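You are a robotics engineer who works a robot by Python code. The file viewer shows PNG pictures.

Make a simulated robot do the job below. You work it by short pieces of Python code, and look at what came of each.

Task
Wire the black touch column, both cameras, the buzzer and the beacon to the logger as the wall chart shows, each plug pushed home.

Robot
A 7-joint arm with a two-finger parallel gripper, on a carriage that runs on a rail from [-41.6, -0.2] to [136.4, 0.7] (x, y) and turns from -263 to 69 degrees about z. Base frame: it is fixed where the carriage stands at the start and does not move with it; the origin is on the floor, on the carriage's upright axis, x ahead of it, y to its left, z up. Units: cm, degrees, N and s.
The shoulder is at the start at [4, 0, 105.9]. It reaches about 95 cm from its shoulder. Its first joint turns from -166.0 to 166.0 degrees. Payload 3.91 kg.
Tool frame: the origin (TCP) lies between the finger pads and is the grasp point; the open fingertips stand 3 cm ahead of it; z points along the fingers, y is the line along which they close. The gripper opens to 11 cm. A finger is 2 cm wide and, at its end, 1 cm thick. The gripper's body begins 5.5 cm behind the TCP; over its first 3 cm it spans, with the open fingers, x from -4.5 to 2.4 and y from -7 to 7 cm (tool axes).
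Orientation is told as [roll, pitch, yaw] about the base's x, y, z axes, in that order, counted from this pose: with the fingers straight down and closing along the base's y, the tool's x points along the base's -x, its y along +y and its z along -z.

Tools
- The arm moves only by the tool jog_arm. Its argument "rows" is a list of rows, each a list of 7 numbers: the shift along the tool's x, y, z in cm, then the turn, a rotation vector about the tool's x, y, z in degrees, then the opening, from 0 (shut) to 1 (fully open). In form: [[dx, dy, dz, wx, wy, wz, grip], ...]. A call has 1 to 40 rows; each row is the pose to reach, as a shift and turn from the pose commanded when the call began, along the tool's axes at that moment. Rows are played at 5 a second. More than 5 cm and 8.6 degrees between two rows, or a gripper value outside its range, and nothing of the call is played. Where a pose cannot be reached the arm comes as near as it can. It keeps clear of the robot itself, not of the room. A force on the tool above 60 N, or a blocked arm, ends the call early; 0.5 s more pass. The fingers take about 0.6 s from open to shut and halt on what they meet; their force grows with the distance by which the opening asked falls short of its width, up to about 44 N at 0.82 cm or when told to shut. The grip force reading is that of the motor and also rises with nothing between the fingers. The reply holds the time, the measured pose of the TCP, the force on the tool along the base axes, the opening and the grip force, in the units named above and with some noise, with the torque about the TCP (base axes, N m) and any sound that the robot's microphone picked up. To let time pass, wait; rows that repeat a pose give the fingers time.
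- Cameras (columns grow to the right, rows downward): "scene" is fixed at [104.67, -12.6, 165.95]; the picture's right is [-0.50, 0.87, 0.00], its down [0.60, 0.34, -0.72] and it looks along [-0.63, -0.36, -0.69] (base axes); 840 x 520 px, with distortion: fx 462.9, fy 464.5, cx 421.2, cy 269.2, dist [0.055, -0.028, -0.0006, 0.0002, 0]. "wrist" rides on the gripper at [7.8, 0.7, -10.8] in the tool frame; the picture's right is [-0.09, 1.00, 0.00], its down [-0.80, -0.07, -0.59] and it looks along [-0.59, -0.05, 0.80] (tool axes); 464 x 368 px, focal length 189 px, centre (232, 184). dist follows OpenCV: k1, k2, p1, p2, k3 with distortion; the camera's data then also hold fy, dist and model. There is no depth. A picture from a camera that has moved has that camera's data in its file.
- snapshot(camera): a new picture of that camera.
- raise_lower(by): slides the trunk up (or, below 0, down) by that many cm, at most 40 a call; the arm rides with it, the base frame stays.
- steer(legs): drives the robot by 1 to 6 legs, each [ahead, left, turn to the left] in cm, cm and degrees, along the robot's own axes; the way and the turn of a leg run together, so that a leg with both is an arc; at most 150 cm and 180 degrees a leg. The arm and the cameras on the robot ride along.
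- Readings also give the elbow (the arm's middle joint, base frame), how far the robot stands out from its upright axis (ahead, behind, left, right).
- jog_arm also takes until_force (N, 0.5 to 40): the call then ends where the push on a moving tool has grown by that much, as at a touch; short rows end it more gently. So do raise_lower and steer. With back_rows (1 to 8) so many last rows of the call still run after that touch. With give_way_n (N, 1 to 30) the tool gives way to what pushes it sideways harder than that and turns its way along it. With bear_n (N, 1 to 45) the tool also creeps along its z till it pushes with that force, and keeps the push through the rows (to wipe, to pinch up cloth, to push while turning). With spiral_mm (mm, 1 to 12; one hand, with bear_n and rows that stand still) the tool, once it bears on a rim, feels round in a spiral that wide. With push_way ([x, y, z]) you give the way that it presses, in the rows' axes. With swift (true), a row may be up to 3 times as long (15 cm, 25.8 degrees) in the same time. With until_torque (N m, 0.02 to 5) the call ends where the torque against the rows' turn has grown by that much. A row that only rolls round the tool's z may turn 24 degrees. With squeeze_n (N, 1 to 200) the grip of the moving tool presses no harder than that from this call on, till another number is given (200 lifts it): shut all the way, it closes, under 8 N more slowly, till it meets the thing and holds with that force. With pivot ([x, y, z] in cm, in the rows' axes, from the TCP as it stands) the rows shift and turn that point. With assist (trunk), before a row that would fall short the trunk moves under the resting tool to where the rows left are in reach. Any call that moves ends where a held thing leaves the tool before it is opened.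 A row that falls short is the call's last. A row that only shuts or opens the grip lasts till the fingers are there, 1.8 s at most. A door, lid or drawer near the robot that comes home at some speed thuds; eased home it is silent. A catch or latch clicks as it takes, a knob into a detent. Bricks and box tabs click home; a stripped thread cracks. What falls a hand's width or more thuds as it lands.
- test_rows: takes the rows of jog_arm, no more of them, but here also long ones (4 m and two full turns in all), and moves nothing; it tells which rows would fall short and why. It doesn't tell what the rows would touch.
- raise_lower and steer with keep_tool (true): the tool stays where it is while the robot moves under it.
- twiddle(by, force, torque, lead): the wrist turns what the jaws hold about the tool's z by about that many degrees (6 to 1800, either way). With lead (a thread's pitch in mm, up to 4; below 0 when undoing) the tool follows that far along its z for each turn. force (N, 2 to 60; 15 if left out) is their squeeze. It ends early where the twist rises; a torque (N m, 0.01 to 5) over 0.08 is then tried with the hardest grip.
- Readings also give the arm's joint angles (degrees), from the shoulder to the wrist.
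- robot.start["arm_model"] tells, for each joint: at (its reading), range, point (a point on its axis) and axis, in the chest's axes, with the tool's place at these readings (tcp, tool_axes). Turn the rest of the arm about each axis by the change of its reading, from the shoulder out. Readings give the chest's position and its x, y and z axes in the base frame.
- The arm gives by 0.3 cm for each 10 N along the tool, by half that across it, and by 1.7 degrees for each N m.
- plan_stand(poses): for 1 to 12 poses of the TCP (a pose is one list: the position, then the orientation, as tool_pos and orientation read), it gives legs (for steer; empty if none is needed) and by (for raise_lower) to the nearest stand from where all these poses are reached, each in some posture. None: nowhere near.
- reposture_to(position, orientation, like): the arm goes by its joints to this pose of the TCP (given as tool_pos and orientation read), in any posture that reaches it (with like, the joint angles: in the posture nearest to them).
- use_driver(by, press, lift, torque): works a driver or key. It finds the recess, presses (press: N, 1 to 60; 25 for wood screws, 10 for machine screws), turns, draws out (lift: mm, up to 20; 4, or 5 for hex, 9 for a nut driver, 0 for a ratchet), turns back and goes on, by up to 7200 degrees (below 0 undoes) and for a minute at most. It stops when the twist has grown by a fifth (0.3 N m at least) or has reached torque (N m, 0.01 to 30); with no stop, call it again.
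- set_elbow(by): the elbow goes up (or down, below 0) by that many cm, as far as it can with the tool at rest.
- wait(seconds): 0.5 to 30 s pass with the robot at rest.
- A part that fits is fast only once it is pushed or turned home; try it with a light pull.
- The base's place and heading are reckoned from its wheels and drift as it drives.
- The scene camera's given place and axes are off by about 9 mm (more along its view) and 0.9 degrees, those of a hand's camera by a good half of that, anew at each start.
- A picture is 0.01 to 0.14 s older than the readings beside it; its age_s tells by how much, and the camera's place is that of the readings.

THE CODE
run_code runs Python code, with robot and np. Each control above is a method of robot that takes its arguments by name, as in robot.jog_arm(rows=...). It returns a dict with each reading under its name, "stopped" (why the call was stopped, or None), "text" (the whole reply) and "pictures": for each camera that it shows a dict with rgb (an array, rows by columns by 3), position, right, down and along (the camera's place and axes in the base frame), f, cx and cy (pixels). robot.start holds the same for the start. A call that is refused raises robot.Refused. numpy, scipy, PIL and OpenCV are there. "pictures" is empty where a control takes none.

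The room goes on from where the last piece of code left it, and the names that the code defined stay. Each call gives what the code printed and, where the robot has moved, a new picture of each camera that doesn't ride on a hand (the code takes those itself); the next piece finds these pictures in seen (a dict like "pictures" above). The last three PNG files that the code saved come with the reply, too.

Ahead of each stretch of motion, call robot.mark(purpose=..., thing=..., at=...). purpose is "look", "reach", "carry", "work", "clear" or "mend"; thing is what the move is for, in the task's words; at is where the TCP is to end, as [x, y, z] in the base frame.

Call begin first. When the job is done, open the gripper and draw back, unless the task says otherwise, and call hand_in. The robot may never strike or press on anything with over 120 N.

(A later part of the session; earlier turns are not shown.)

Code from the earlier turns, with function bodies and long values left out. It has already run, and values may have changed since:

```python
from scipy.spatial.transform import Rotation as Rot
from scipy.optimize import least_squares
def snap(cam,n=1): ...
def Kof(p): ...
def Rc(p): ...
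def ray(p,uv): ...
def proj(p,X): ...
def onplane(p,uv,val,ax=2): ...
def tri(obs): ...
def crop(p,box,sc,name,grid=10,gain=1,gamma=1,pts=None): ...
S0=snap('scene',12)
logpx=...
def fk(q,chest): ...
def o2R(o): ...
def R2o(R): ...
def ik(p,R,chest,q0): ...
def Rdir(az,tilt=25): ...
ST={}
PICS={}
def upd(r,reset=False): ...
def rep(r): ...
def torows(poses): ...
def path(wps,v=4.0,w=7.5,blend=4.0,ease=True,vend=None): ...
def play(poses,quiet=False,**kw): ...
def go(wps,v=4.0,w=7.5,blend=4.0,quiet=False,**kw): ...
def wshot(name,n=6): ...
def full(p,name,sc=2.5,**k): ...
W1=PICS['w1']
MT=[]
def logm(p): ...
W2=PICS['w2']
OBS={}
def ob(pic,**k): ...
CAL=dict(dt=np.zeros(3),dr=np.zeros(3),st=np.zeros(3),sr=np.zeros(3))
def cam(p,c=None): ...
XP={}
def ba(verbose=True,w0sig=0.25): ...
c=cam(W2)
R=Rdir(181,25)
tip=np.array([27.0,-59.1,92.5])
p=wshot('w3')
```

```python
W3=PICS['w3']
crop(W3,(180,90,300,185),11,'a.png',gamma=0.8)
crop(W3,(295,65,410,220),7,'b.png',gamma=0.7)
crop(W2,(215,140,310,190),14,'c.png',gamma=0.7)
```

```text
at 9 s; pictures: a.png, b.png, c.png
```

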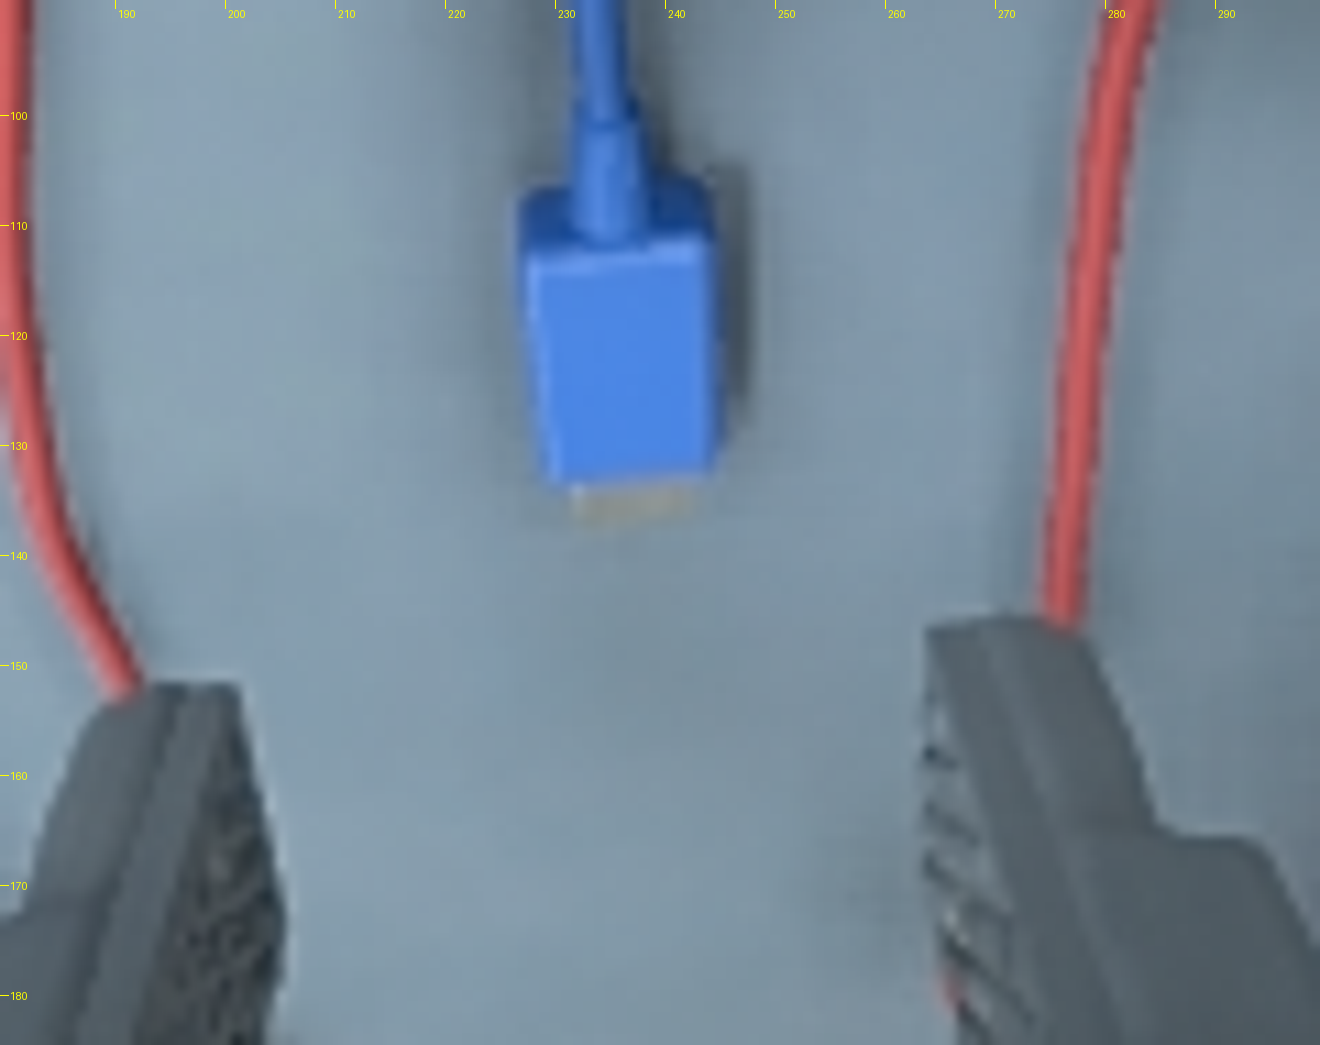

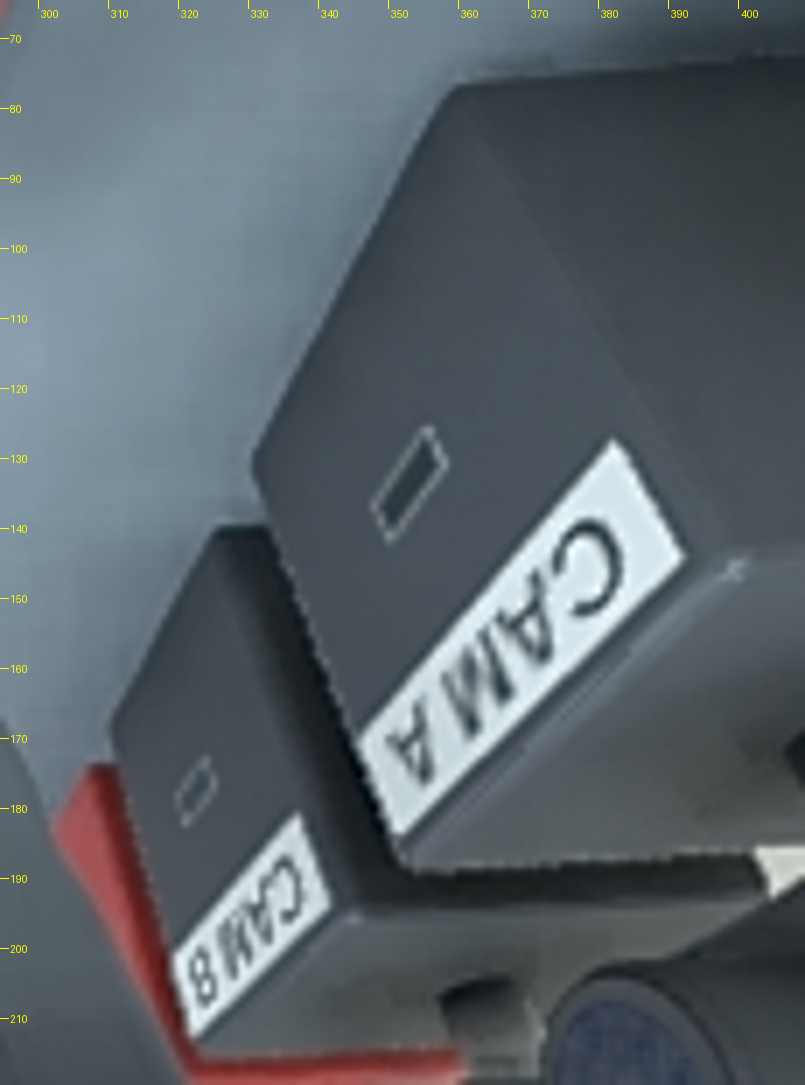

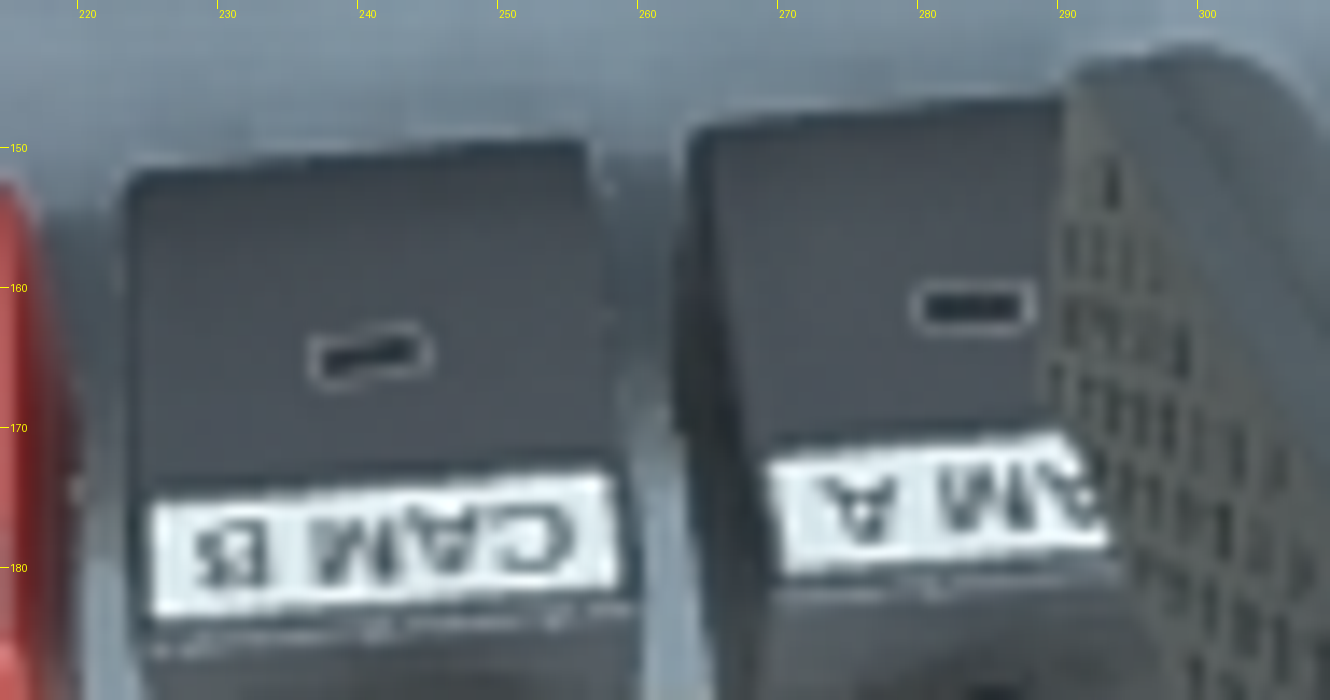

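```python
MR=Rot.from_matrix([m[1] for m in MT]).mean().as_matrix();MP=np.array([7.8,.7,-10.8])
print(MR.round(4),np.mean([m[0] for m in MT],0))
ob('w3',camA=(353.1,133.7),camB=(322.5,177.5),aL1=(350.7,184.7),aL2=(345.4,169.7),aL3=(382.2,127.2),aL4=(392.6,144.2),bL1=(321.7,213.3),bL2=(318.7,201.3),bL3=(337.2,180.6),bL4=(341.8,193.6),
   b1b=(236.1,123),b1c1=(226.9,112.6),b1c2=(244.3,111.1),b1c3=(244.6,132.6),b1c4=(229.2,133.8),g0b=(177,198) ,g1b=(143.5,205.5),g2b=(122,206.5),r2b=(206.7,201.7),logBR=(387,26))
del OBS[('w3','g0b')]
ob('w2',aL1=(270.4,180.7),aL2=(269.3,172.3),bL1=(225.3,183.7),bL2=(225.2,175.3),bL3=(258,173.1),bL4=(258.9,181.3),b1c1=(302.5,96.8),b1c2=(301.2,106.5),b1c3=(280.8,108),b1c4=(281.6,98.6),logBR=(318.3,143.7))
ob('w1',bL2=(118,163.2),bL1=(113.3,167.2))
ob('s0',logBR=(369.5,238))
ba()
def toolpose(p):
    R=Rc(p)@MR.T; return p['position']-R@MP,R
def totool(p):  # calibrated camera expressed in the tool frame
    c=cam(p);P,R=toolpose(p);q=dict(c)
    q['position']=R.T@(c['position']-P)
    for k in('right','down','along'): q[k]=R.T@c[k]
    return q
T=totool(W3);print(T['position'])
print(onplane(T,(201,151.7),-2.205,1),onplane(T,(263.6,146.5),2.205,1),onplane(T,(205.4,173.5),-2.205,1),onplane(T,(263.2,168.5),2.205,1))
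print(onplane(T,(201,151.7),3),onplane(T,(263.6,146.5),3),onplane(T,(205.4,173.5),3),onplane(T,(263.2,168.5),3))
print(onplane(T,(310.5,142.5),5.5,1),onplane(T,(307.3,165),5.5,1),onplane(T,(310.5,142.5),3),onplane(T,(307.3,165),3))
```

```text
[[-0.09 -0.8  -0.59]
 [ 1.   -0.07 -0.05]
 [-0.   -0.6   0.8 ]] [  7.73   0.63 -10.89]
{'dt': array([ 0.04, -0.77,  1.44]), 'dr': array([-0.54, -0.23,  0.1 ]), 'st': array([ 0.63,  1.48, -2.73]), 'sr': array([-0.68, -0.26,  1.68])} [ 0.05 -0.01 -0.  ] sd [0.1  0.22 0.11 0.14 0.19 0.2  0.66 0.67 0.37 0.28 0.29 0.26] rms 0.22557411259822419
big [(('s0', 'camB'), array([ 0.5, -0.9]))]
aL1 [ 22.5  -69.75  92.64] [0.07 0.06 0.26]
aL2 [ 22.53 -69.76  91.  ] [0.07 0.06 0.27]
b1b [ 25.24 -59.42  86.39] [0.05 0.05 0.27]
b1c1 [ 26.54 -58.64  86.35] [0.05 0.06 0.27]
b1c2 [ 26.68 -60.22  86.47] [0.06 0.06 0.28]
b1c3 [ 23.84 -60.22  86.4 ] [0.06 0.06 0.27]
b1c4 [ 23.75 -58.63  86.35] [0.05 0.05 0.27]
b2b [ 17.39 -49.22  86.26] [0.08 0.07 0.31]
bL1 [ 14.65 -69.8   92.69] [0.07 0.07 0.26]
bL2 [ 14.73 -69.78  91.03] [0.06 0.07 0.26]
bL3 [ 20.54 -69.77  91.09] [0.07 0.07 0.26]
bL4 [ 20.53 -69.78  92.64] [0.07 0.07 0.26]
beacon [  2.05 -69.78  89.11] [0.08 0.12 0.27]
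buzBL [ 12.99 -70.05  85.65] [0.07 0.15 0.3 ]
buzBR [  6.74 -69.99  85.73] [0.06 0.14 0.29]
buzL1 [  6.89 -69.86  92.61] [0.06 0.13 0.27]
buzL2 [  6.98 -69.82  91.04] [0.06 0.13 0.27]
buzL3 [ 12.68 -69.67  91.21] [0.06 0.14 0.28]
buzL4 [ 12.69 -70.    92.54] [0.06 0.13 0.28]
buzzer [  9.81 -69.75  89.13] [0.06 0.12 0.27]
camA [ 25.42 -69.75  89.01] [0.07 0.06 0.28]
camB [ 17.6  -69.82  88.98] [0.07 0.06 0.27]
g0b [  6.52 -49.15  86.49] [0.1  0.06 0.27]
g1b [  6.35 -40.72  86.5 ] [0.14 0.06 0.25]
g2b [  6.53 -36.56  86.51] [0.16 0.07 0.24]
g3b [ 10.43 -33.13  86.66] [0.17 0.08 0.27]
g4b [  6.21 -30.09  86.63] [0.19 0.09 0.26]
g5b [  5.92 -27.01  86.63] [0.2  0.1  0.26]
l10 [ 34.68 -69.48  89.7 ] [0.11 0.13 0.3 ]
l5 [ 52.3  -69.42  89.62] [0.17 0.15 0.33]
l6 [ 48.77 -69.43  89.65] [0.16 0.14 0.32]
l7 [ 45.25 -69.44  89.65] [0.14 0.14 0.32]
l8 [ 41.71 -69.46  89.64] [0.13 0.13 0.31]
l9 [ 38.2  -69.49  89.64] [0.12 0.13 0.31]
logBR [ 32.16 -69.64  85.97] [0.08 0.07 0.3 ]
r1b [ 14.74 -64.    86.62] [0.06 0.1  0.28]
r2b [  6.45 -52.95  86.63] [0.09 0.05 0.26]
[ 7.56  0.72 -9.18]
[ 1.21 -2.21  3.54] [2.15 2.21 1.67] [-0.72 -2.21  3.47] [0.46 2.21 1.75]
[ 1.48 -2.08  3.  ] [1.48 2.39 3.  ] [-0.41 -2.1   3.  ] [-0.35  2.37  3.  ]
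[1.65 5.5  2.69] [-0.06  5.5   2.57] [1.5  5.62 3.  ] [-0.34  5.68  3.  ]
at 9 s; pictures: none, as the robot has not moved
```

```python
CAL.update(k=np.zeros(4))
def cam(p,c=None):
    c=c or CAL;q=dict(p);R=Rc(p)
    sc='dist' in p
    t,r=(c['st'],c['sr']) if sc else (c['dt'],c['dr'])
    q['position']=p['position']+R@t
    R2=R@Rot.from_rotvec(np.radians(r)).as_matrix()
    q['right'],q['down'],q['along']=R2.T
    k=c['k']
    if sc: q['f']=p['f']*(1+k[1]);q['fy']=p['fy']*(1+k[1])
    else:
        q['f']=p['f']*(1+k[0]);q['dist']=np.array([k[2],0,0,0,0]);q['cx']=p['cx']-.5;q['cy']=p['cy']-.5
    return q
def totool(p,cc=None):
    c=cam(p,cc);P,R=toolpose(p);q=dict(c)
    q['position']=R.T@(c['position']-P)
    for k in('right','down','along'): q[k]=R.T@c[k]
    return q
# finger tip inner corners: (half gap, side, near/far, pixel)
FO=[(2.205,-1,1,(201,151.7)),(2.205,1,1,(263.6,146.5)),(2.205,-1,-1,(205.4,173.5)),(2.205,1,-1,(263.2,168.5)),(5.5,1,1,(310.5,142.8)),(5.5,1,-1,(307.3,165)),(5.5,-1,1,(156.5,155.7)),(5.5,-1,-1,(164.8,177)),(4.145,1,1,(290.8,144.5))]
def ba(verbose=True,w0sig=0.25,fs=0.02,useF=True):
    names=sorted({n for _,n in OBS if sum(1 for k in OBS if k[1]==n)>1})
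    keys=[k for k in OBS if k[1] in names]
    X0=np.array([tri([(cam(PICS[k[0]]),OBS[k]) for k in keys if k[1]==n])[0] for n in names])
    pics=sorted({k[0] for k in keys})
    idx={pn:[k for k in keys if k[0]==pn] for pn in pics}
    ii={pn:[names.index(k[1]) for k in idx[pn]] for pn in pics};uu={pn:np.array([OBS[k] for k in idx[pn]]) for pn in pics}
    N=22
    def f(x):
        c=dict(dt=x[:3],dr=x[3:6],st=x[6:9],sr=x[9:12],k=x[15:19]);X=x[N:].reshape(-1,3)
        out=[x[:3]/np.array([.4,.4,1.2]),x[3:6]/.5,x[6:9]/np.array([.7,.7,2.5]),x[9:12]/.8,x[12:15]/np.array([w0sig,w0sig,.03]),x[15:19]/np.array([fs,fs,fs/2,1]),[(x[19]-.93)/.1,(x[20]-2.95)/(.07 if useF else 5),x[21]/(.03 if useF else 5)]]
        for pn in pics:
            q=cam(PICS[pn],c)
            if pn=='w0': q['position']=q['position']+x[12:15]
            out.append(((proj(q,X[ii[pn]])-uu[pn])/(.5 if pn=='s0' else .35)).ravel())
        T=totool(W3,c)
        out.append(((proj(T,np.array([[x[21]+nf*x[19],s*h,x[20]] for h,s,nf,_ in FO]))-np.array([o[3] for o in FO]))/.6).ravel())
        return np.concatenate(out)
    s=least_squares(f,np.r_[CAL['dt'],CAL['dr'],CAL['st'],CAL['sr'],0,0,0,CAL['k'],.93,2.95,0,X0.ravel()],loss='soft_l1',f_scale=1.5,x_scale='jac')
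    x=s.x;CAL.update(dt=x[:3],dr=x[3:6],st=x[6:9],sr=x[9:12],k=x[15:19])
    sd=np.sqrt(np.diag(np.linalg.inv(s.jac.T@s.jac)))
    for n,X in zip(names,x[N:].reshape(-1,3)): XP[n]=X
    kk=[k for pn in pics for k in idx[pn]];res=s.fun[N:N+2*len(kk)].reshape(-1,2)*.35
    print(CAL,'k%',CAL['k']*100,x[12:15],'fing',x[19:22],'\nsd',sd[:12],sd[15:19]*100,sd[19:22],'rms',np.sqrt((res**2).mean()),'cost',s.cost)
    print('big',[(k,r.round(1)) for k,r in zip(kk,res) if np.linalg.norm(r)>.8],'fres',np.abs(s.fun[N+2*len(kk):]*.6).max())
    if verbose:
        for i,n in enumerate(names):
            if verbose is True or n in verbose: print(n,XP[n],sd[N+3*i:N+3+3*i])
V=['b1b','b1c1','b1c3','camA','camB','buzzer','beacon','l10','l5','g5b','g0b','buzBL','logBR']
ba(V,fs=1e-4,useF=False);print(totool(W3)['position'])
ba(V,fs=1e-4);print(totool(W3)['position'])
ba(V,fs=0.03);print(totool(W3)['position'])
```

```text
{'dt': array([-0.22, -0.86,  1.42]), 'dr': array([-0.29,  0.04,  0.08]), 'st': array([ 0.86,  1.28, -3.22]), 'sr': array([-0.86, -0.33,  1.51]), 'k': array([-0., -0.,  0., -0.])} k% [-0. -0.  0. -0.] [-0.08 -0.12  0.  ] fing [0.93 3.03 0.66] 
sd [0.04 0.18 0.09 0.12 0.08 0.14 0.75 0.66 0.4  0.29 0.33 0.2 ] [  0.01   0.01   0.01 100.  ] [0.02 0.17 0.11] rms 0.22425290632273284 cost 45.50528425042339
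big [(('s0', 'camB'), array([ 0.4, -0.8])), (('w1', 'b2b'), array([ 0.2, -0.8]))] fres 0.8144134567249353
b1b [ 25.23 -59.33  86.21] [0.04 0.03 0.2 ]
b1c1 [ 26.54 -58.54  86.16] [0.05 0.04 0.21]
b1c3 [ 23.83 -60.14  86.22] [0.05 0.04 0.2 ]
beacon [  1.98 -69.91  88.83] [0.07 0.12 0.23]
buzBL [ 12.98 -70.1   85.4 ] [0.06 0.14 0.25]
buzzer [  9.78 -69.84  88.89] [0.06 0.11 0.22]
camA [ 25.45 -69.71  88.86] [0.06 0.05 0.21]
camB [ 17.59 -69.81  88.82] [0.07 0.06 0.2 ]
g0b [  6.37 -49.09  86.3 ] [0.07 0.05 0.22]
g5b [  5.74 -26.87  86.46] [0.14 0.1  0.23]
l10 [ 34.77 -69.44  89.53] [0.1  0.14 0.24]
l5 [ 52.49 -69.3   89.49] [0.16 0.13 0.26]
logBR [ 32.25 -69.59  85.79] [0.06 0.06 0.23]
[ 7.66  0.47 -9.15]
{'dt': array([-0.13, -0.34,  1.43]), 'dr': array([ 0.04, -0.15,  0.25]), 'st': array([ 0.77,  0.97, -2.61]), 'sr': array([-0.8 , -0.31,  1.81]), 'k': array([-0., -0.,  0.,  0.])} k% [-0. -0.  0.  0.] [0.22 0.   0.02] fing [0.93 2.87 0.24] 
sd [0.04 0.12 0.07 0.13 0.09 0.11 0.72 0.61 0.41 0.28 0.32 0.19] [  0.01   0.01   0.   100.  ] [0.02 0.08 0.09] rms 0.26083621858701694 cost 65.63624607184168
big [(('w2', 'logBR'), array([-0.1,  0.9])), (('w3', 'g2b'), array([-1.1,  0.4])), (('w3', 'r2b'), array([-0.1,  1.3]))] fres 1.2524999696439068
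b1b [ 25.17 -59.35  86.72] [0.04 0.04 0.13]
b1c1 [ 26.48 -58.57  86.68] [0.05 0.04 0.14]
b1c3 [ 23.79 -60.15  86.72] [0.05 0.04 0.13]
beacon [  2.07 -69.71  89.34] [0.07 0.12 0.19]
buzBL [ 12.98 -69.97  85.87] [0.06 0.13 0.2 ]
buzzer [  9.81 -69.68  89.37] [0.06 0.1  0.16]
camA [ 25.33 -69.63  89.34] [0.06 0.05 0.13]
camB [ 17.56 -69.69  89.28] [0.06 0.05 0.13]
g0b [  6.49 -49.13  86.82] [0.06 0.04 0.16]
g5b [  6.   -27.01  86.89] [0.11 0.1  0.18]
l10 [ 34.57 -69.41  90.01] [0.1  0.14 0.17]
l5 [ 52.15 -69.37  89.98] [0.16 0.12 0.17]
logBR [ 32.08 -69.55  86.32] [0.06 0.06 0.15]
[ 7.23  0.52 -9.44]
{'dt': array([-0.15, -0.23,  1.74]), 'dr': array([-0.01, -0.09,  0.3 ]), 'st': array([ 1.09,  0.6 , -1.22]), 'sr': array([-0.93, -0.43,  1.72]), 'k': array([-0.01, -0.01, -0.  , -0.  ])} k% [-1.42 -1.3  -0.43 -0.  ] [ 0.12 -0.04  0.  ] fing [0.93 2.87 0.09] 
sd [0.04 0.1  0.12 0.12 0.09 0.11 0.83 0.58 2.14 0.28 0.37 0.19] [  0.42   1.73   0.52 100.  ] [0.02 0.08 0.08] rms 0.2731036280816099 cost 59.671317159871464
big [(('s0', 'b2b'), array([-0.1, -1. ])), (('w2', 'aL1'), array([ 0., -1.])), (('w2', 'logBR'), array([-0.2,  1.1])), (('w3', 'g1b'), array([-0.7,  0.4])), (('w3', 'g2b'), array([-1.1,  0.5])), (('w3', 'r2b'), array([-0.1,  1.2]))] fres 1.0790671245440535
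b1b [ 25.18 -59.34  86.9 ] [0.04 0.03 0.12]
b1c1 [ 26.48 -58.56  86.88] [0.05 0.04 0.13]
b1c3 [ 23.8  -60.14  86.9 ] [0.05 0.04 0.12]
beacon [  2.06 -69.78  89.46] [0.08 0.12 0.18]
buzBL [ 12.99 -70.06  85.94] [0.06 0.14 0.19]
buzzer [  9.81 -69.72  89.5 ] [0.06 0.11 0.15]
camA [ 25.36 -69.54  89.55] [0.06 0.06 0.13]
camB [ 17.56 -69.7   89.44] [0.07 0.05 0.12]
g0b [  6.53 -49.15  86.99] [0.05 0.05 0.14]
g5b [  5.99 -26.93  87.14] [0.1  0.11 0.19]
l10 [ 34.62 -69.32  90.23] [0.1  0.14 0.16]
l5 [ 52.22 -69.15  90.28] [0.19 0.17 0.19]
logBR [ 32.07 -69.39  86.63] [0.06 0.08 0.15]
[ 6.97  0.48 -9.26]
at 9 s; pictures: none, as the robot has not moved
```

```python
def sync():
    p=robot.snapshot(camera='wrist')['pictures']['wrist'];P,R=toolpose(p)
    d=(P-ST['p'],np.degrees(Rot.from_matrix(R@ST['R'].T).as_rotvec()))
    ST['p'],ST['R']=P,R;return d
def actual():
    return toolpose(robot.snapshot(camera='wrist')['pictures']['wrist'])
print(sync())
R=Rdir(180,25);tip=np.array([25.25,-59.35,0]);P=tip-3*R[:,2];P[2]=89.7
robot.mark(purpose='reach',thing='blue lead, plug for CAM A',at=[P[0],P[1],89.1])
r=go([(P+[0,0,2.5],R,0.33),(P,R,0.33)],v=2.5)
A=actual();print(A[0],R2o(A[1]))
r=play([(P-[0,0,0.1*k],R,0.33) for k in range(1,13)],until_force=2.5)
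A=actual();print(A[0],R2o(A[1]))
p=wshot('w4');logm(p);full(p,'a.png',3,gamma=0.8)
```

```text
(array([-0.17,  0.22,  0.11]), array([-0.03, -0.29, -0.16]))
t 10.6 stop None pos [26.72, -59.56, 89.48] ori [0.1, -25.3, -179.6] F [-0.3, 0.3, -0.4] T [0.01, 0.0, -0.01] gap 3.59 gf 0.0 q [64.0, 53.7, -39.2, 84.9, 7.1, 48.5, 85.1] trunk 106.09
   >> joints allow a turn about the tool's z of: [120.0, -300.0]
[ 26.62 -59.62  89.52] [   0.17  -25.19 -179.68]
t 12.6 stop stopped in row 8: the force on the tool changed by as much as was asked; the commanded pose now lies on the row's line, as far along as the tool got pos [26.67, -59.54, 89.12] ori [0.3, -25.2, -179.5] F [0.2, 1.1, 0.9] T [0.0, 0.01, 0.0] gap 3.59 gf 0.0 q [64.1, 54.0, -39.1, 85.0, 7.3, 48.2, 85.2] trunk 106.09
   >> joints allow a turn about the tool's z of: [120.0, -300.0]
   >> stopped in row 8: the force on the tool changed by as much as was asked; the commanded pose now lies on the row's line, as far along as the tool got
[ 26.9  -59.52  89.27] [   0.07  -25.15 -179.61]
at 13 s; pictures: scene, a.png
```

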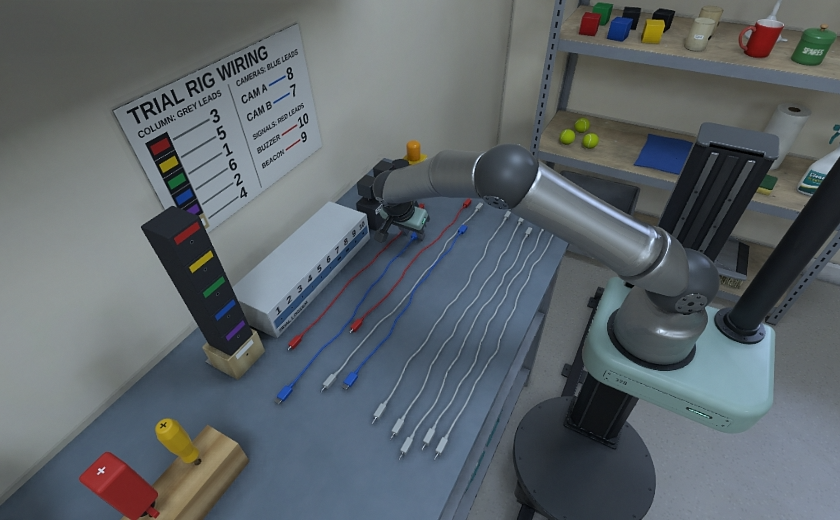

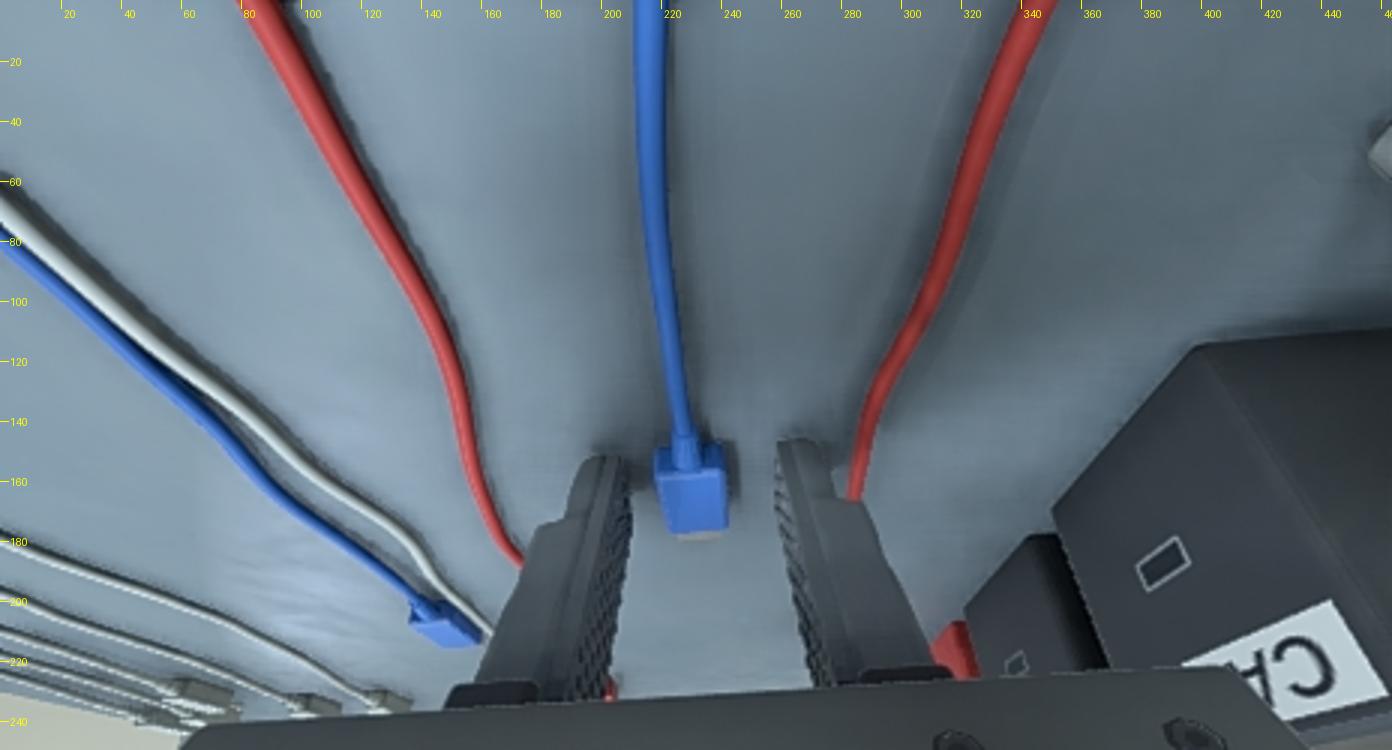

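```python
def est():
    P,R=actual();return (P+ST['mp'])/2,Rot.from_matrix([R,ST['mR']]).mean().as_matrix()
ST['p'],ST['R']=est();ST['g']=0.33
print(ST['p'])
P=ST['p']+[-0.25,0.2,0.1];R=ST['R']
robot.mark(purpose='reach',thing='blue lead, plug for CAM A',at=list(P))
r=play([(P,R,0.3),(P,R,0.15),(P,R,0.0)])
print(actual()[0])
p=wshot('w5');logm(p);crop(p,(180,120,290,200),12,'a.png',gamma=0.8)
W4=PICS['w4'];crop(W4,(330,100,464,245),8,'b.png',gamma=0.7)
crop(W4,(180,120,290,200),12,'c.png',gamma=0.8)
```

```text
[ 26.79 -59.53  89.19]
t 13.5 stop None pos [26.39, -59.41, 89.25] ori [0.2, -25.2, -179.5] F [0.5, 0.5, -0.8] T [0.0, 0.01, 0.02] gap 1.56 gf 42.8 q [64.1, 53.6, -39.1, 85.6, 7.2, 47.9, 84.9] trunk 106.09
   >> mean force: [-0.02, -0.01, 0.1]
   >> joints allow a turn about the tool's z of: [120.0, -300.0]
[ 26.38 -59.28  89.38]
at 14 s; pictures: scene, a.png, b.png, c.png
```

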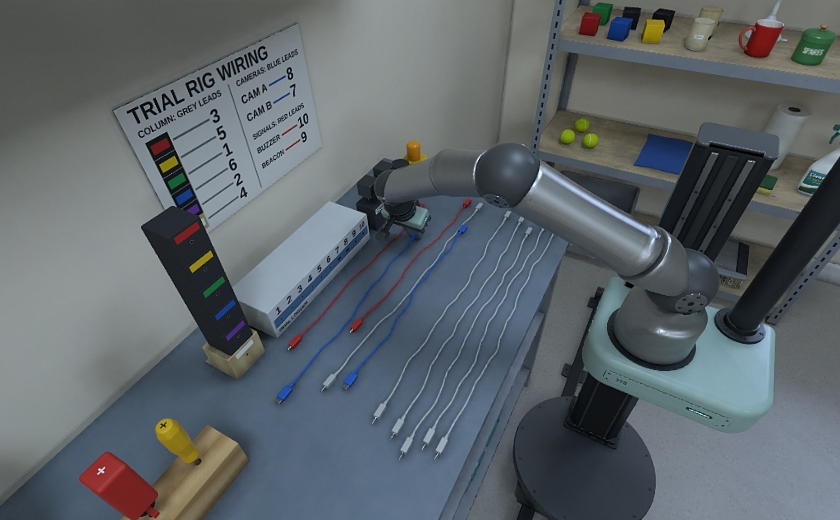

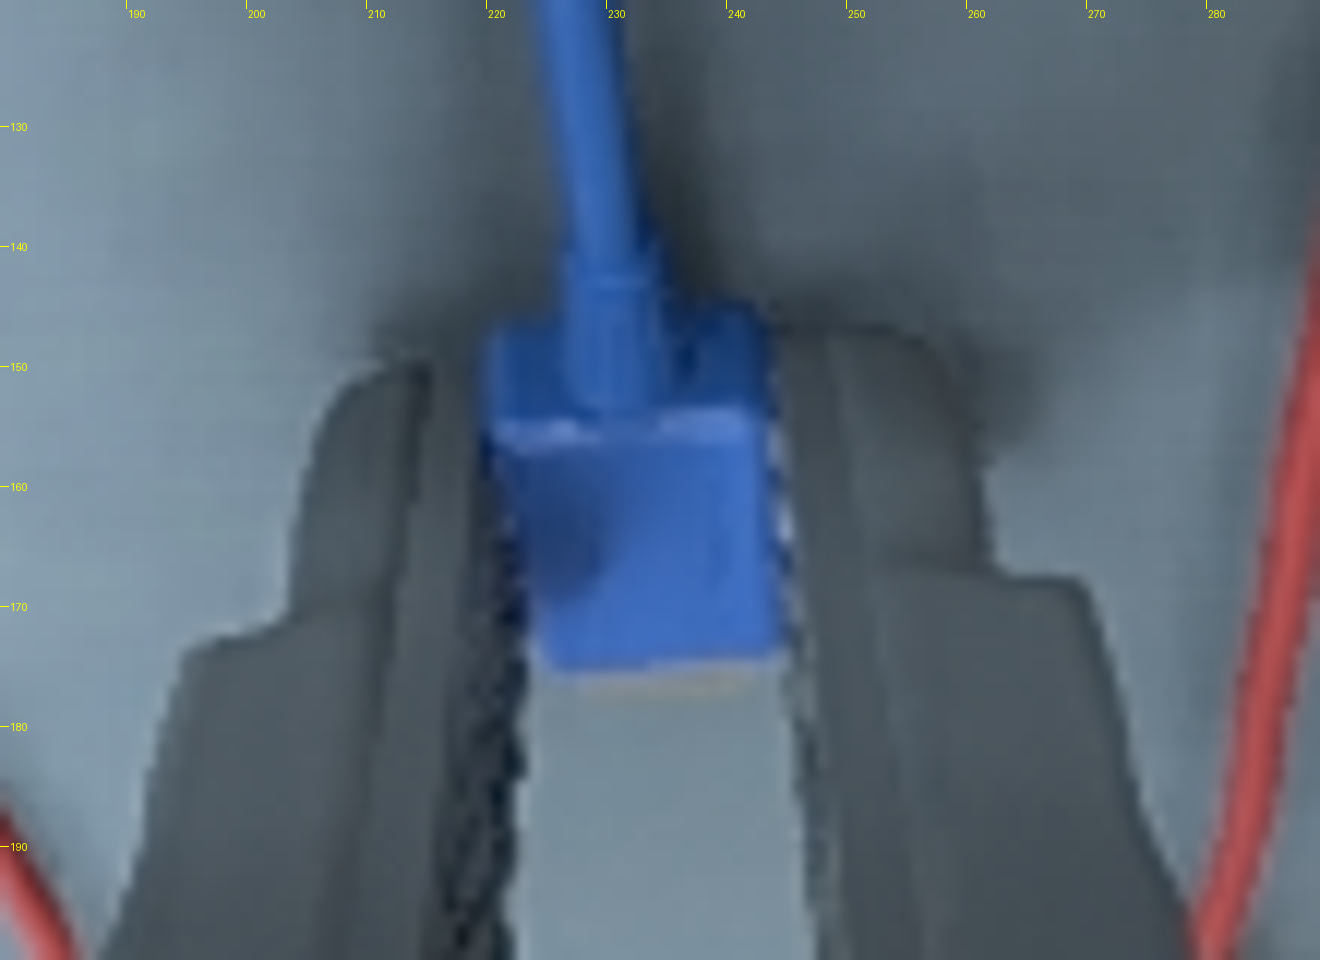

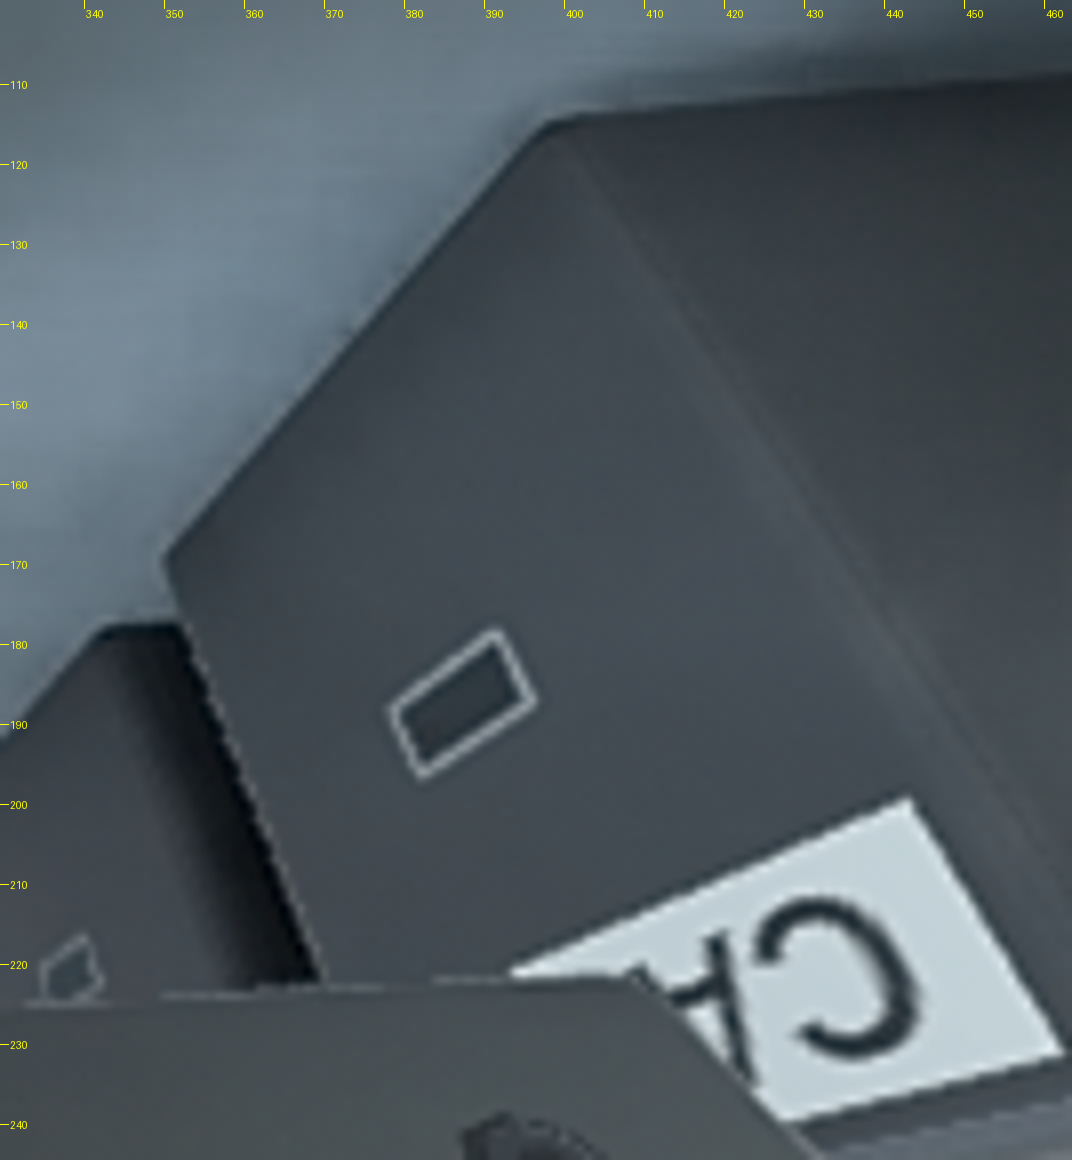

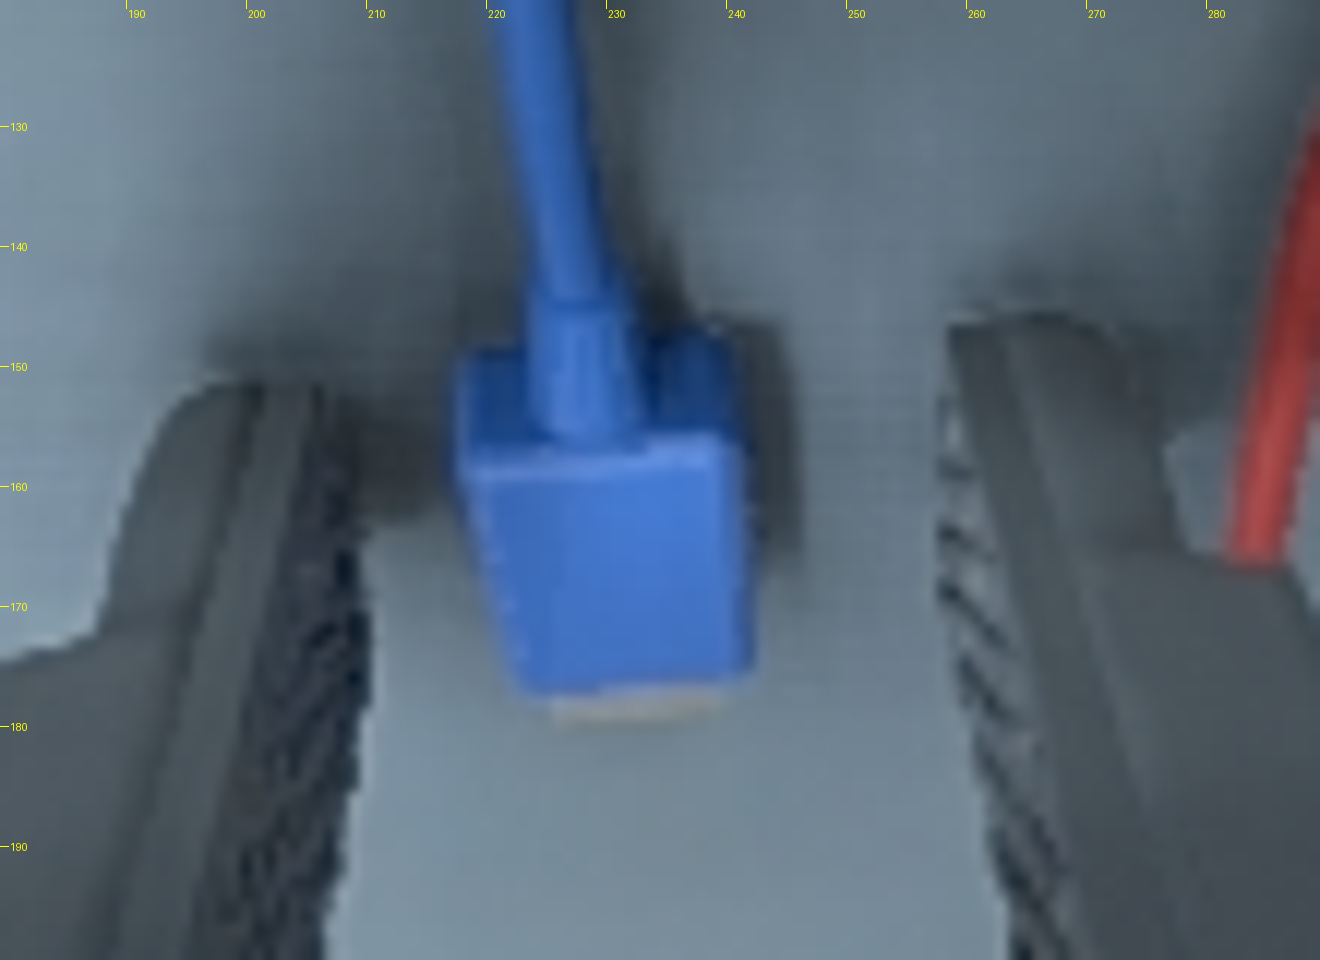

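```python
MR=Rot.from_matrix([m[1] for m in MT]).mean().as_matrix()
def fuse(p):
    if 'fused' in p or 'tp' not in p: return
    P,R=toolpose(p);P=(P+p['tp'])/2;R=Rot.from_matrix([R,p['tR']]).mean().as_matrix()
    p['position']=P+R@MP;p['right'],p['down'],p['along']=(R@MR).T;p['fused']=1;p['P']=P;p['R']=R
for p in PICS.values(): fuse(p)
def wshot(name,n=6):
    p=snap('wrist',n);p['tp']=ST['mp'].copy();p['tR']=ST['mR'].copy();p['cp']=ST['p'].copy();p['cR']=ST['R'].copy();PICS[name]=p;logm(p);fuse(p);return p
ob('w4',camA=(387.2,187.6),aL3=(443.2,199),aL4=(462.7,231),b1c1=(217.3,157.7),b1c2=(241.2,155.6),b1c3=(242.5,176),b1c4=(222.7,177.7),aBL=(397.5,114.5),aBR=(349.7,169.2),camB=(338.3,221.3))
ob('w3',aBL=(359.3,76.7),aBR=(330.3,130.5))
ob('w2',aBR=(264.2,148.7))
for k in [('w3','g1b'),('w3','g2b'),('w3','r2b')]: OBS.pop(k,None)
DP={}
def shifted(p,d):
    q=dict(p);Rd=Rot.from_rotvec(np.radians(d[3:])).as_matrix()
    q['position']=p['P']+d[:3]+Rd@(p['position']-p['P'])
    for k in('right','down','along'): q[k]=Rd@p[k]
    return q
def C(n):
    p=PICS[n];return cam(shifted(p,DP[n]) if n in DP else p)
def ba(verbose=True,fs=0.01,useF=True):
    names=sorted({n for _,n in OBS if sum(1 for k in OBS if k[1]==n)>1})
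    keys=[k for k in OBS if k[1] in names]
    X0=np.array([XP[n] if n in XP else tri([(cam(PICS[k[0]]),OBS[k]) for k in keys if k[1]==n])[0] for n in names])
    pics=sorted({k[0] for k in keys});wp=[n for n in pics if n[0]=='w']
    idx={pn:[k for k in keys if k[0]==pn] for pn in pics}
    ii={pn:[names.index(k[1]) for k in idx[pn]] for pn in pics};uu={pn:np.array([OBS[k] for k in idx[pn]]) for pn in pics}
    N0=19;N=N0+6*len(wp)
    sg=np.concatenate([[.3,.3,.08,.1,.1,.15] if n=='w0' else [.08]*3+[.09]*3 for n in wp])
    def f(x):
        c=dict(dt=x[:3],dr=x[3:6],st=x[6:9],sr=x[9:12],k=x[12:16]);X=x[N:].reshape(-1,3)
        out=[x[:3]/np.array([.4,.4,1.2]),x[3:6]/.5,x[6:9]/np.array([.7,.7,2.5]),x[9:12]/.8,x[12:16]/np.array([fs,fs,fs/2,1]),[(x[16]-.93)/.1,(x[17]-2.95)/(.07 if useF else 5),x[18]/(.03 if useF else 5)],x[N0:N]/sg]
        for pn in pics:
            q=PICS[pn]
            if pn in wp: j=N0+6*wp.index(pn);q=shifted(q,x[j:j+6])
            out.append(((proj(cam(q,c),X[ii[pn]])-uu[pn])/(.5 if pn=='s0' else .35)).ravel())
        T=totool(W3,c)
        out.append(((proj(T,np.array([[x[18]+nf*x[16],s*h,x[17]] for h,s,nf,_ in FO]))-np.array([o[3] for o in FO]))/.6).ravel())
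        return np.concatenate(out)
    s=least_squares(f,np.r_[CAL['dt'],CAL['dr'],CAL['st'],CAL['sr'],CAL['k'],.93,2.95,0,np.concatenate([DP.get(n,np.zeros(6)) for n in wp]),X0.ravel()],loss='soft_l1',f_scale=2,x_scale='jac',max_nfev=40)
    x=s.x;CAL.update(dt=x[:3],dr=x[3:6],st=x[6:9],sr=x[9:12],k=x[12:16])
    for j,n in enumerate(wp): DP[n]=x[N0+6*j:N0+6*j+6]
    sd=np.sqrt(np.diag(np.linalg.inv(s.jac.T@s.jac)))
    for n,X in zip(names,x[N:].reshape(-1,3)): XP[n]=X
    kk=[k for pn in pics for k in idx[pn]];res=s.fun[N:N+2*len(kk)].reshape(-1,2)*.35
    print({k:v for k,v in CAL.items() if k!='k'},'k%',CAL['k']*100,'fing',x[16:19],'\nsd',sd[:6],'rms',np.sqrt((res**2).mean()),'cost',s.cost,'cam in tool',totool(W3)['position'])
    print('big',[(k,r.round(1)) for k,r in zip(kk,res) if np.linalg.norm(r)>.8],'fres',np.abs(s.fun[N+2*len(kk):]*.6).max())
    print({n:DP[n] for n in wp[-8:]})
    if verbose:
        for i,n in enumerate(names):
            if verbose is True or n in verbose: print(n,XP[n],sd[N+3*i:N+3+3*i])
V=['b1c1','b1c3','camA','camB','buzzer','beacon','l10','l5','g5b','g0b','buzBL','aBL','aBR','logBR','aL3','aL2']
ba(V,useF=False);ba(V)
```

```text
{'dt': array([-0.08,  0.05,  1.35]), 'dr': array([-0.11, -0.21,  0.18]), 'st': array([ 0.24,  0.3 , -1.83]), 'sr': array([-0.88, -0.04,  1.51])} k% [-0.09 -0.28  0.13 -0.  ] fing [0.92 2.44 0.02] 
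sd [0.05 0.28 0.21 0.16 0.16 0.15] rms 0.1715967885061214 cost 31.956200659943693 cam in tool [ 6.97  0.55 -9.75]
big [(('w2', 'logBR'), array([-0.1,  0.8]))] fres 0.5536074022110711
{'w0': array([ 0.28,  0.03,  0.03,  0.02, -0.04, -0.02]), 'w1': array([-0.02,  0.01, -0.04, -0.02,  0.02,  0.02]), 'w2': array([ 0.03,  0.02,  0.  ,  0.01, -0.01, -0.02]), 'w3': array([ 0.04, -0.01,  0.02,  0.02,  0.02,  0.04]), 'w4': array([-0.07, -0.03, -0.02,  0.01, -0.02, -0.01])}
aBL [ 28.33 -69.82  86.34] [0.15 0.15 0.36]
aBR [ 22.26 -69.78  86.44] [0.1  0.09 0.34]
aL2 [ 22.48 -69.63  91.76] [0.1  0.09 0.33]
aL3 [ 28.2  -69.54  91.86] [0.13 0.11 0.33]
b1c1 [ 26.47 -58.57  87.16] [0.09 0.06 0.33]
b1c3 [ 23.79 -60.21  87.21] [0.09 0.06 0.33]
beacon [  2.27 -69.56  89.95] [0.12 0.15 0.37]
buzBL [ 13.08 -69.84  86.44] [0.1  0.16 0.36]
buzzer [  9.94 -69.56  89.9 ] [0.1  0.13 0.35]
camA [ 25.35 -69.62  89.81] [0.11 0.09 0.33]
camB [ 17.64 -69.67  89.77] [0.09 0.09 0.33]
g0b [  6.69 -49.18  87.4 ] [0.11 0.07 0.36]
g5b [  6.07 -27.32  87.65] [0.17 0.17 0.38]
l10 [ 34.5  -69.37  90.47] [0.15 0.15 0.35]
l5 [ 51.93 -69.36  90.39] [0.25 0.17 0.37]
logBR [ 32.03 -69.52  86.78] [0.12 0.11 0.36]
{'dt': array([-0.07, -0.21,  1.7 ]), 'dr': array([-0.1 , -0.27,  0.18]), 'st': array([ 0.28,  0.4 , -1.16]), 'sr': array([-0.9 , -0.04,  1.52])} k% [ 0.   -0.18  0.03  0.  ] fing [0.92 2.92 0.01] 
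sd [0.05 0.06 0.1  0.15 0.16 0.14] rms 0.17078839941179103 cost 33.80255682804621 cam in tool [ 6.96  0.56 -9.31]
big [(('w2', 'logBR'), array([-0.1,  0.8]))] fres 0.5508629718181908
{'w0': array([ 0.39,  0.01,  0.04,  0.02, -0.05, -0.03]), 'w1': array([-0.01, -0.02, -0.06, -0.03,  0.01,  0.02]), 'w2': array([-0.02,  0.09, -0.02,  0.03, -0.  , -0.04]), 'w3': array([ 0.05, -0.03,  0.03,  0.01,  0.03,  0.05]), 'w4': array([-0.05, -0.05,  0.01,  0.  , -0.02, -0.01])}
aBL [ 28.2  -69.79  86.02] [0.14 0.14 0.16]
aBR [ 22.16 -69.74  86.11] [0.09 0.08 0.11]
aL2 [ 22.38 -69.59  91.41] [0.09 0.08 0.1 ]
aL3 [ 28.07 -69.51  91.51] [0.11 0.11 0.1 ]
b1c1 [ 26.36 -58.59  86.84] [0.07 0.06 0.1 ]
b1c3 [ 23.7  -60.22  86.88] [0.07 0.06 0.1 ]
beacon [  2.25 -69.53  89.61] [0.11 0.13 0.16]
buzBL [ 13.03 -69.81  86.11] [0.09 0.15 0.18]
buzzer [  9.9  -69.54  89.55] [0.09 0.12 0.14]
camA [ 25.24 -69.59  89.47] [0.09 0.08 0.1 ]
camB [ 17.57 -69.63  89.42] [0.08 0.08 0.1 ]
g0b [  6.68 -49.23  87.06] [0.09 0.07 0.13]
g5b [  6.06 -27.45  87.32] [0.14 0.15 0.19]
l10 [ 34.34 -69.36  90.1 ] [0.13 0.15 0.14]
l5 [ 51.7  -69.35  90.03] [0.21 0.17 0.16]
logBR [ 31.88 -69.51  86.43] [0.09 0.1  0.13]
at 14 s; pictures: none, as the robot has not moved
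```

```python
ZT=86.1
def Hax(tilt):
    R=Rdir(0,tilt);return R.T   # columns: plug forward, left, up in tool axes
def camH(p,tilt):
    T=totool(p);A=Hax(tilt);q=dict(T);q['position']=A.T@T['position']
    for k in('right','down','along'): q[k]=A.T@T[k]
    return q
W5=PICS['w5'];fuse(W5);H=camH(W5,25)
print(H['position'])
for uv in [(220,154.8),(243.6,153.2),(224.5,175.5),(244.5,174.3)]: print(onplane(H,uv,-2.43))
for uv in [(227.5,177.8),(242,177)]: print(onplane(H,uv,-2.6))
R=Rdir(270,25);P=np.array([25.24,-65.0,92.27])
robot.mark(purpose='carry',thing='blue lead, plug for CAM A',at=list(P))
r=go([((26.3,-59.6,92.6),Rdir(188,25),0),((25.3,-61.5,92.6),Rdir(262,25),0),(P,R,0)],blend=3)
p=wshot('w6');full(p,'a.png',3,gamma=0.8);crop(p,(190,135,280,215),12,'b.png',gamma=0.7);print(p['P'],R2o(p['R']))
```

```text
[-10.25   0.56   5.49]
[ 0.12 -0.82 -2.43]
[ 0.16  0.8  -2.43]
[ 2.9  -0.84 -2.43]
[ 2.95  0.79 -2.43]
[ 3.6  -0.66 -2.6 ]
[ 3.65  0.57 -2.6 ]
t 17.0 stop None pos [25.1, -64.94, 92.11] ori [0.0, -25.0, -90.3] F [-0.5, 1.0, 0.1] T [0.0, 0.01, 0.02] gap 1.56 gf 43.3 q [104.9, 41.5, 8.6, 91.0, -4.5, 23.1, -5.6] trunk 106.09
   >> joints allow a turn about the tool's z of: [230.0, -200.0]
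[ 25.07 -64.88  92.13] [ -0.03 -24.96 -90.31]
at 17 s; pictures: scene, a.png, b.png
```

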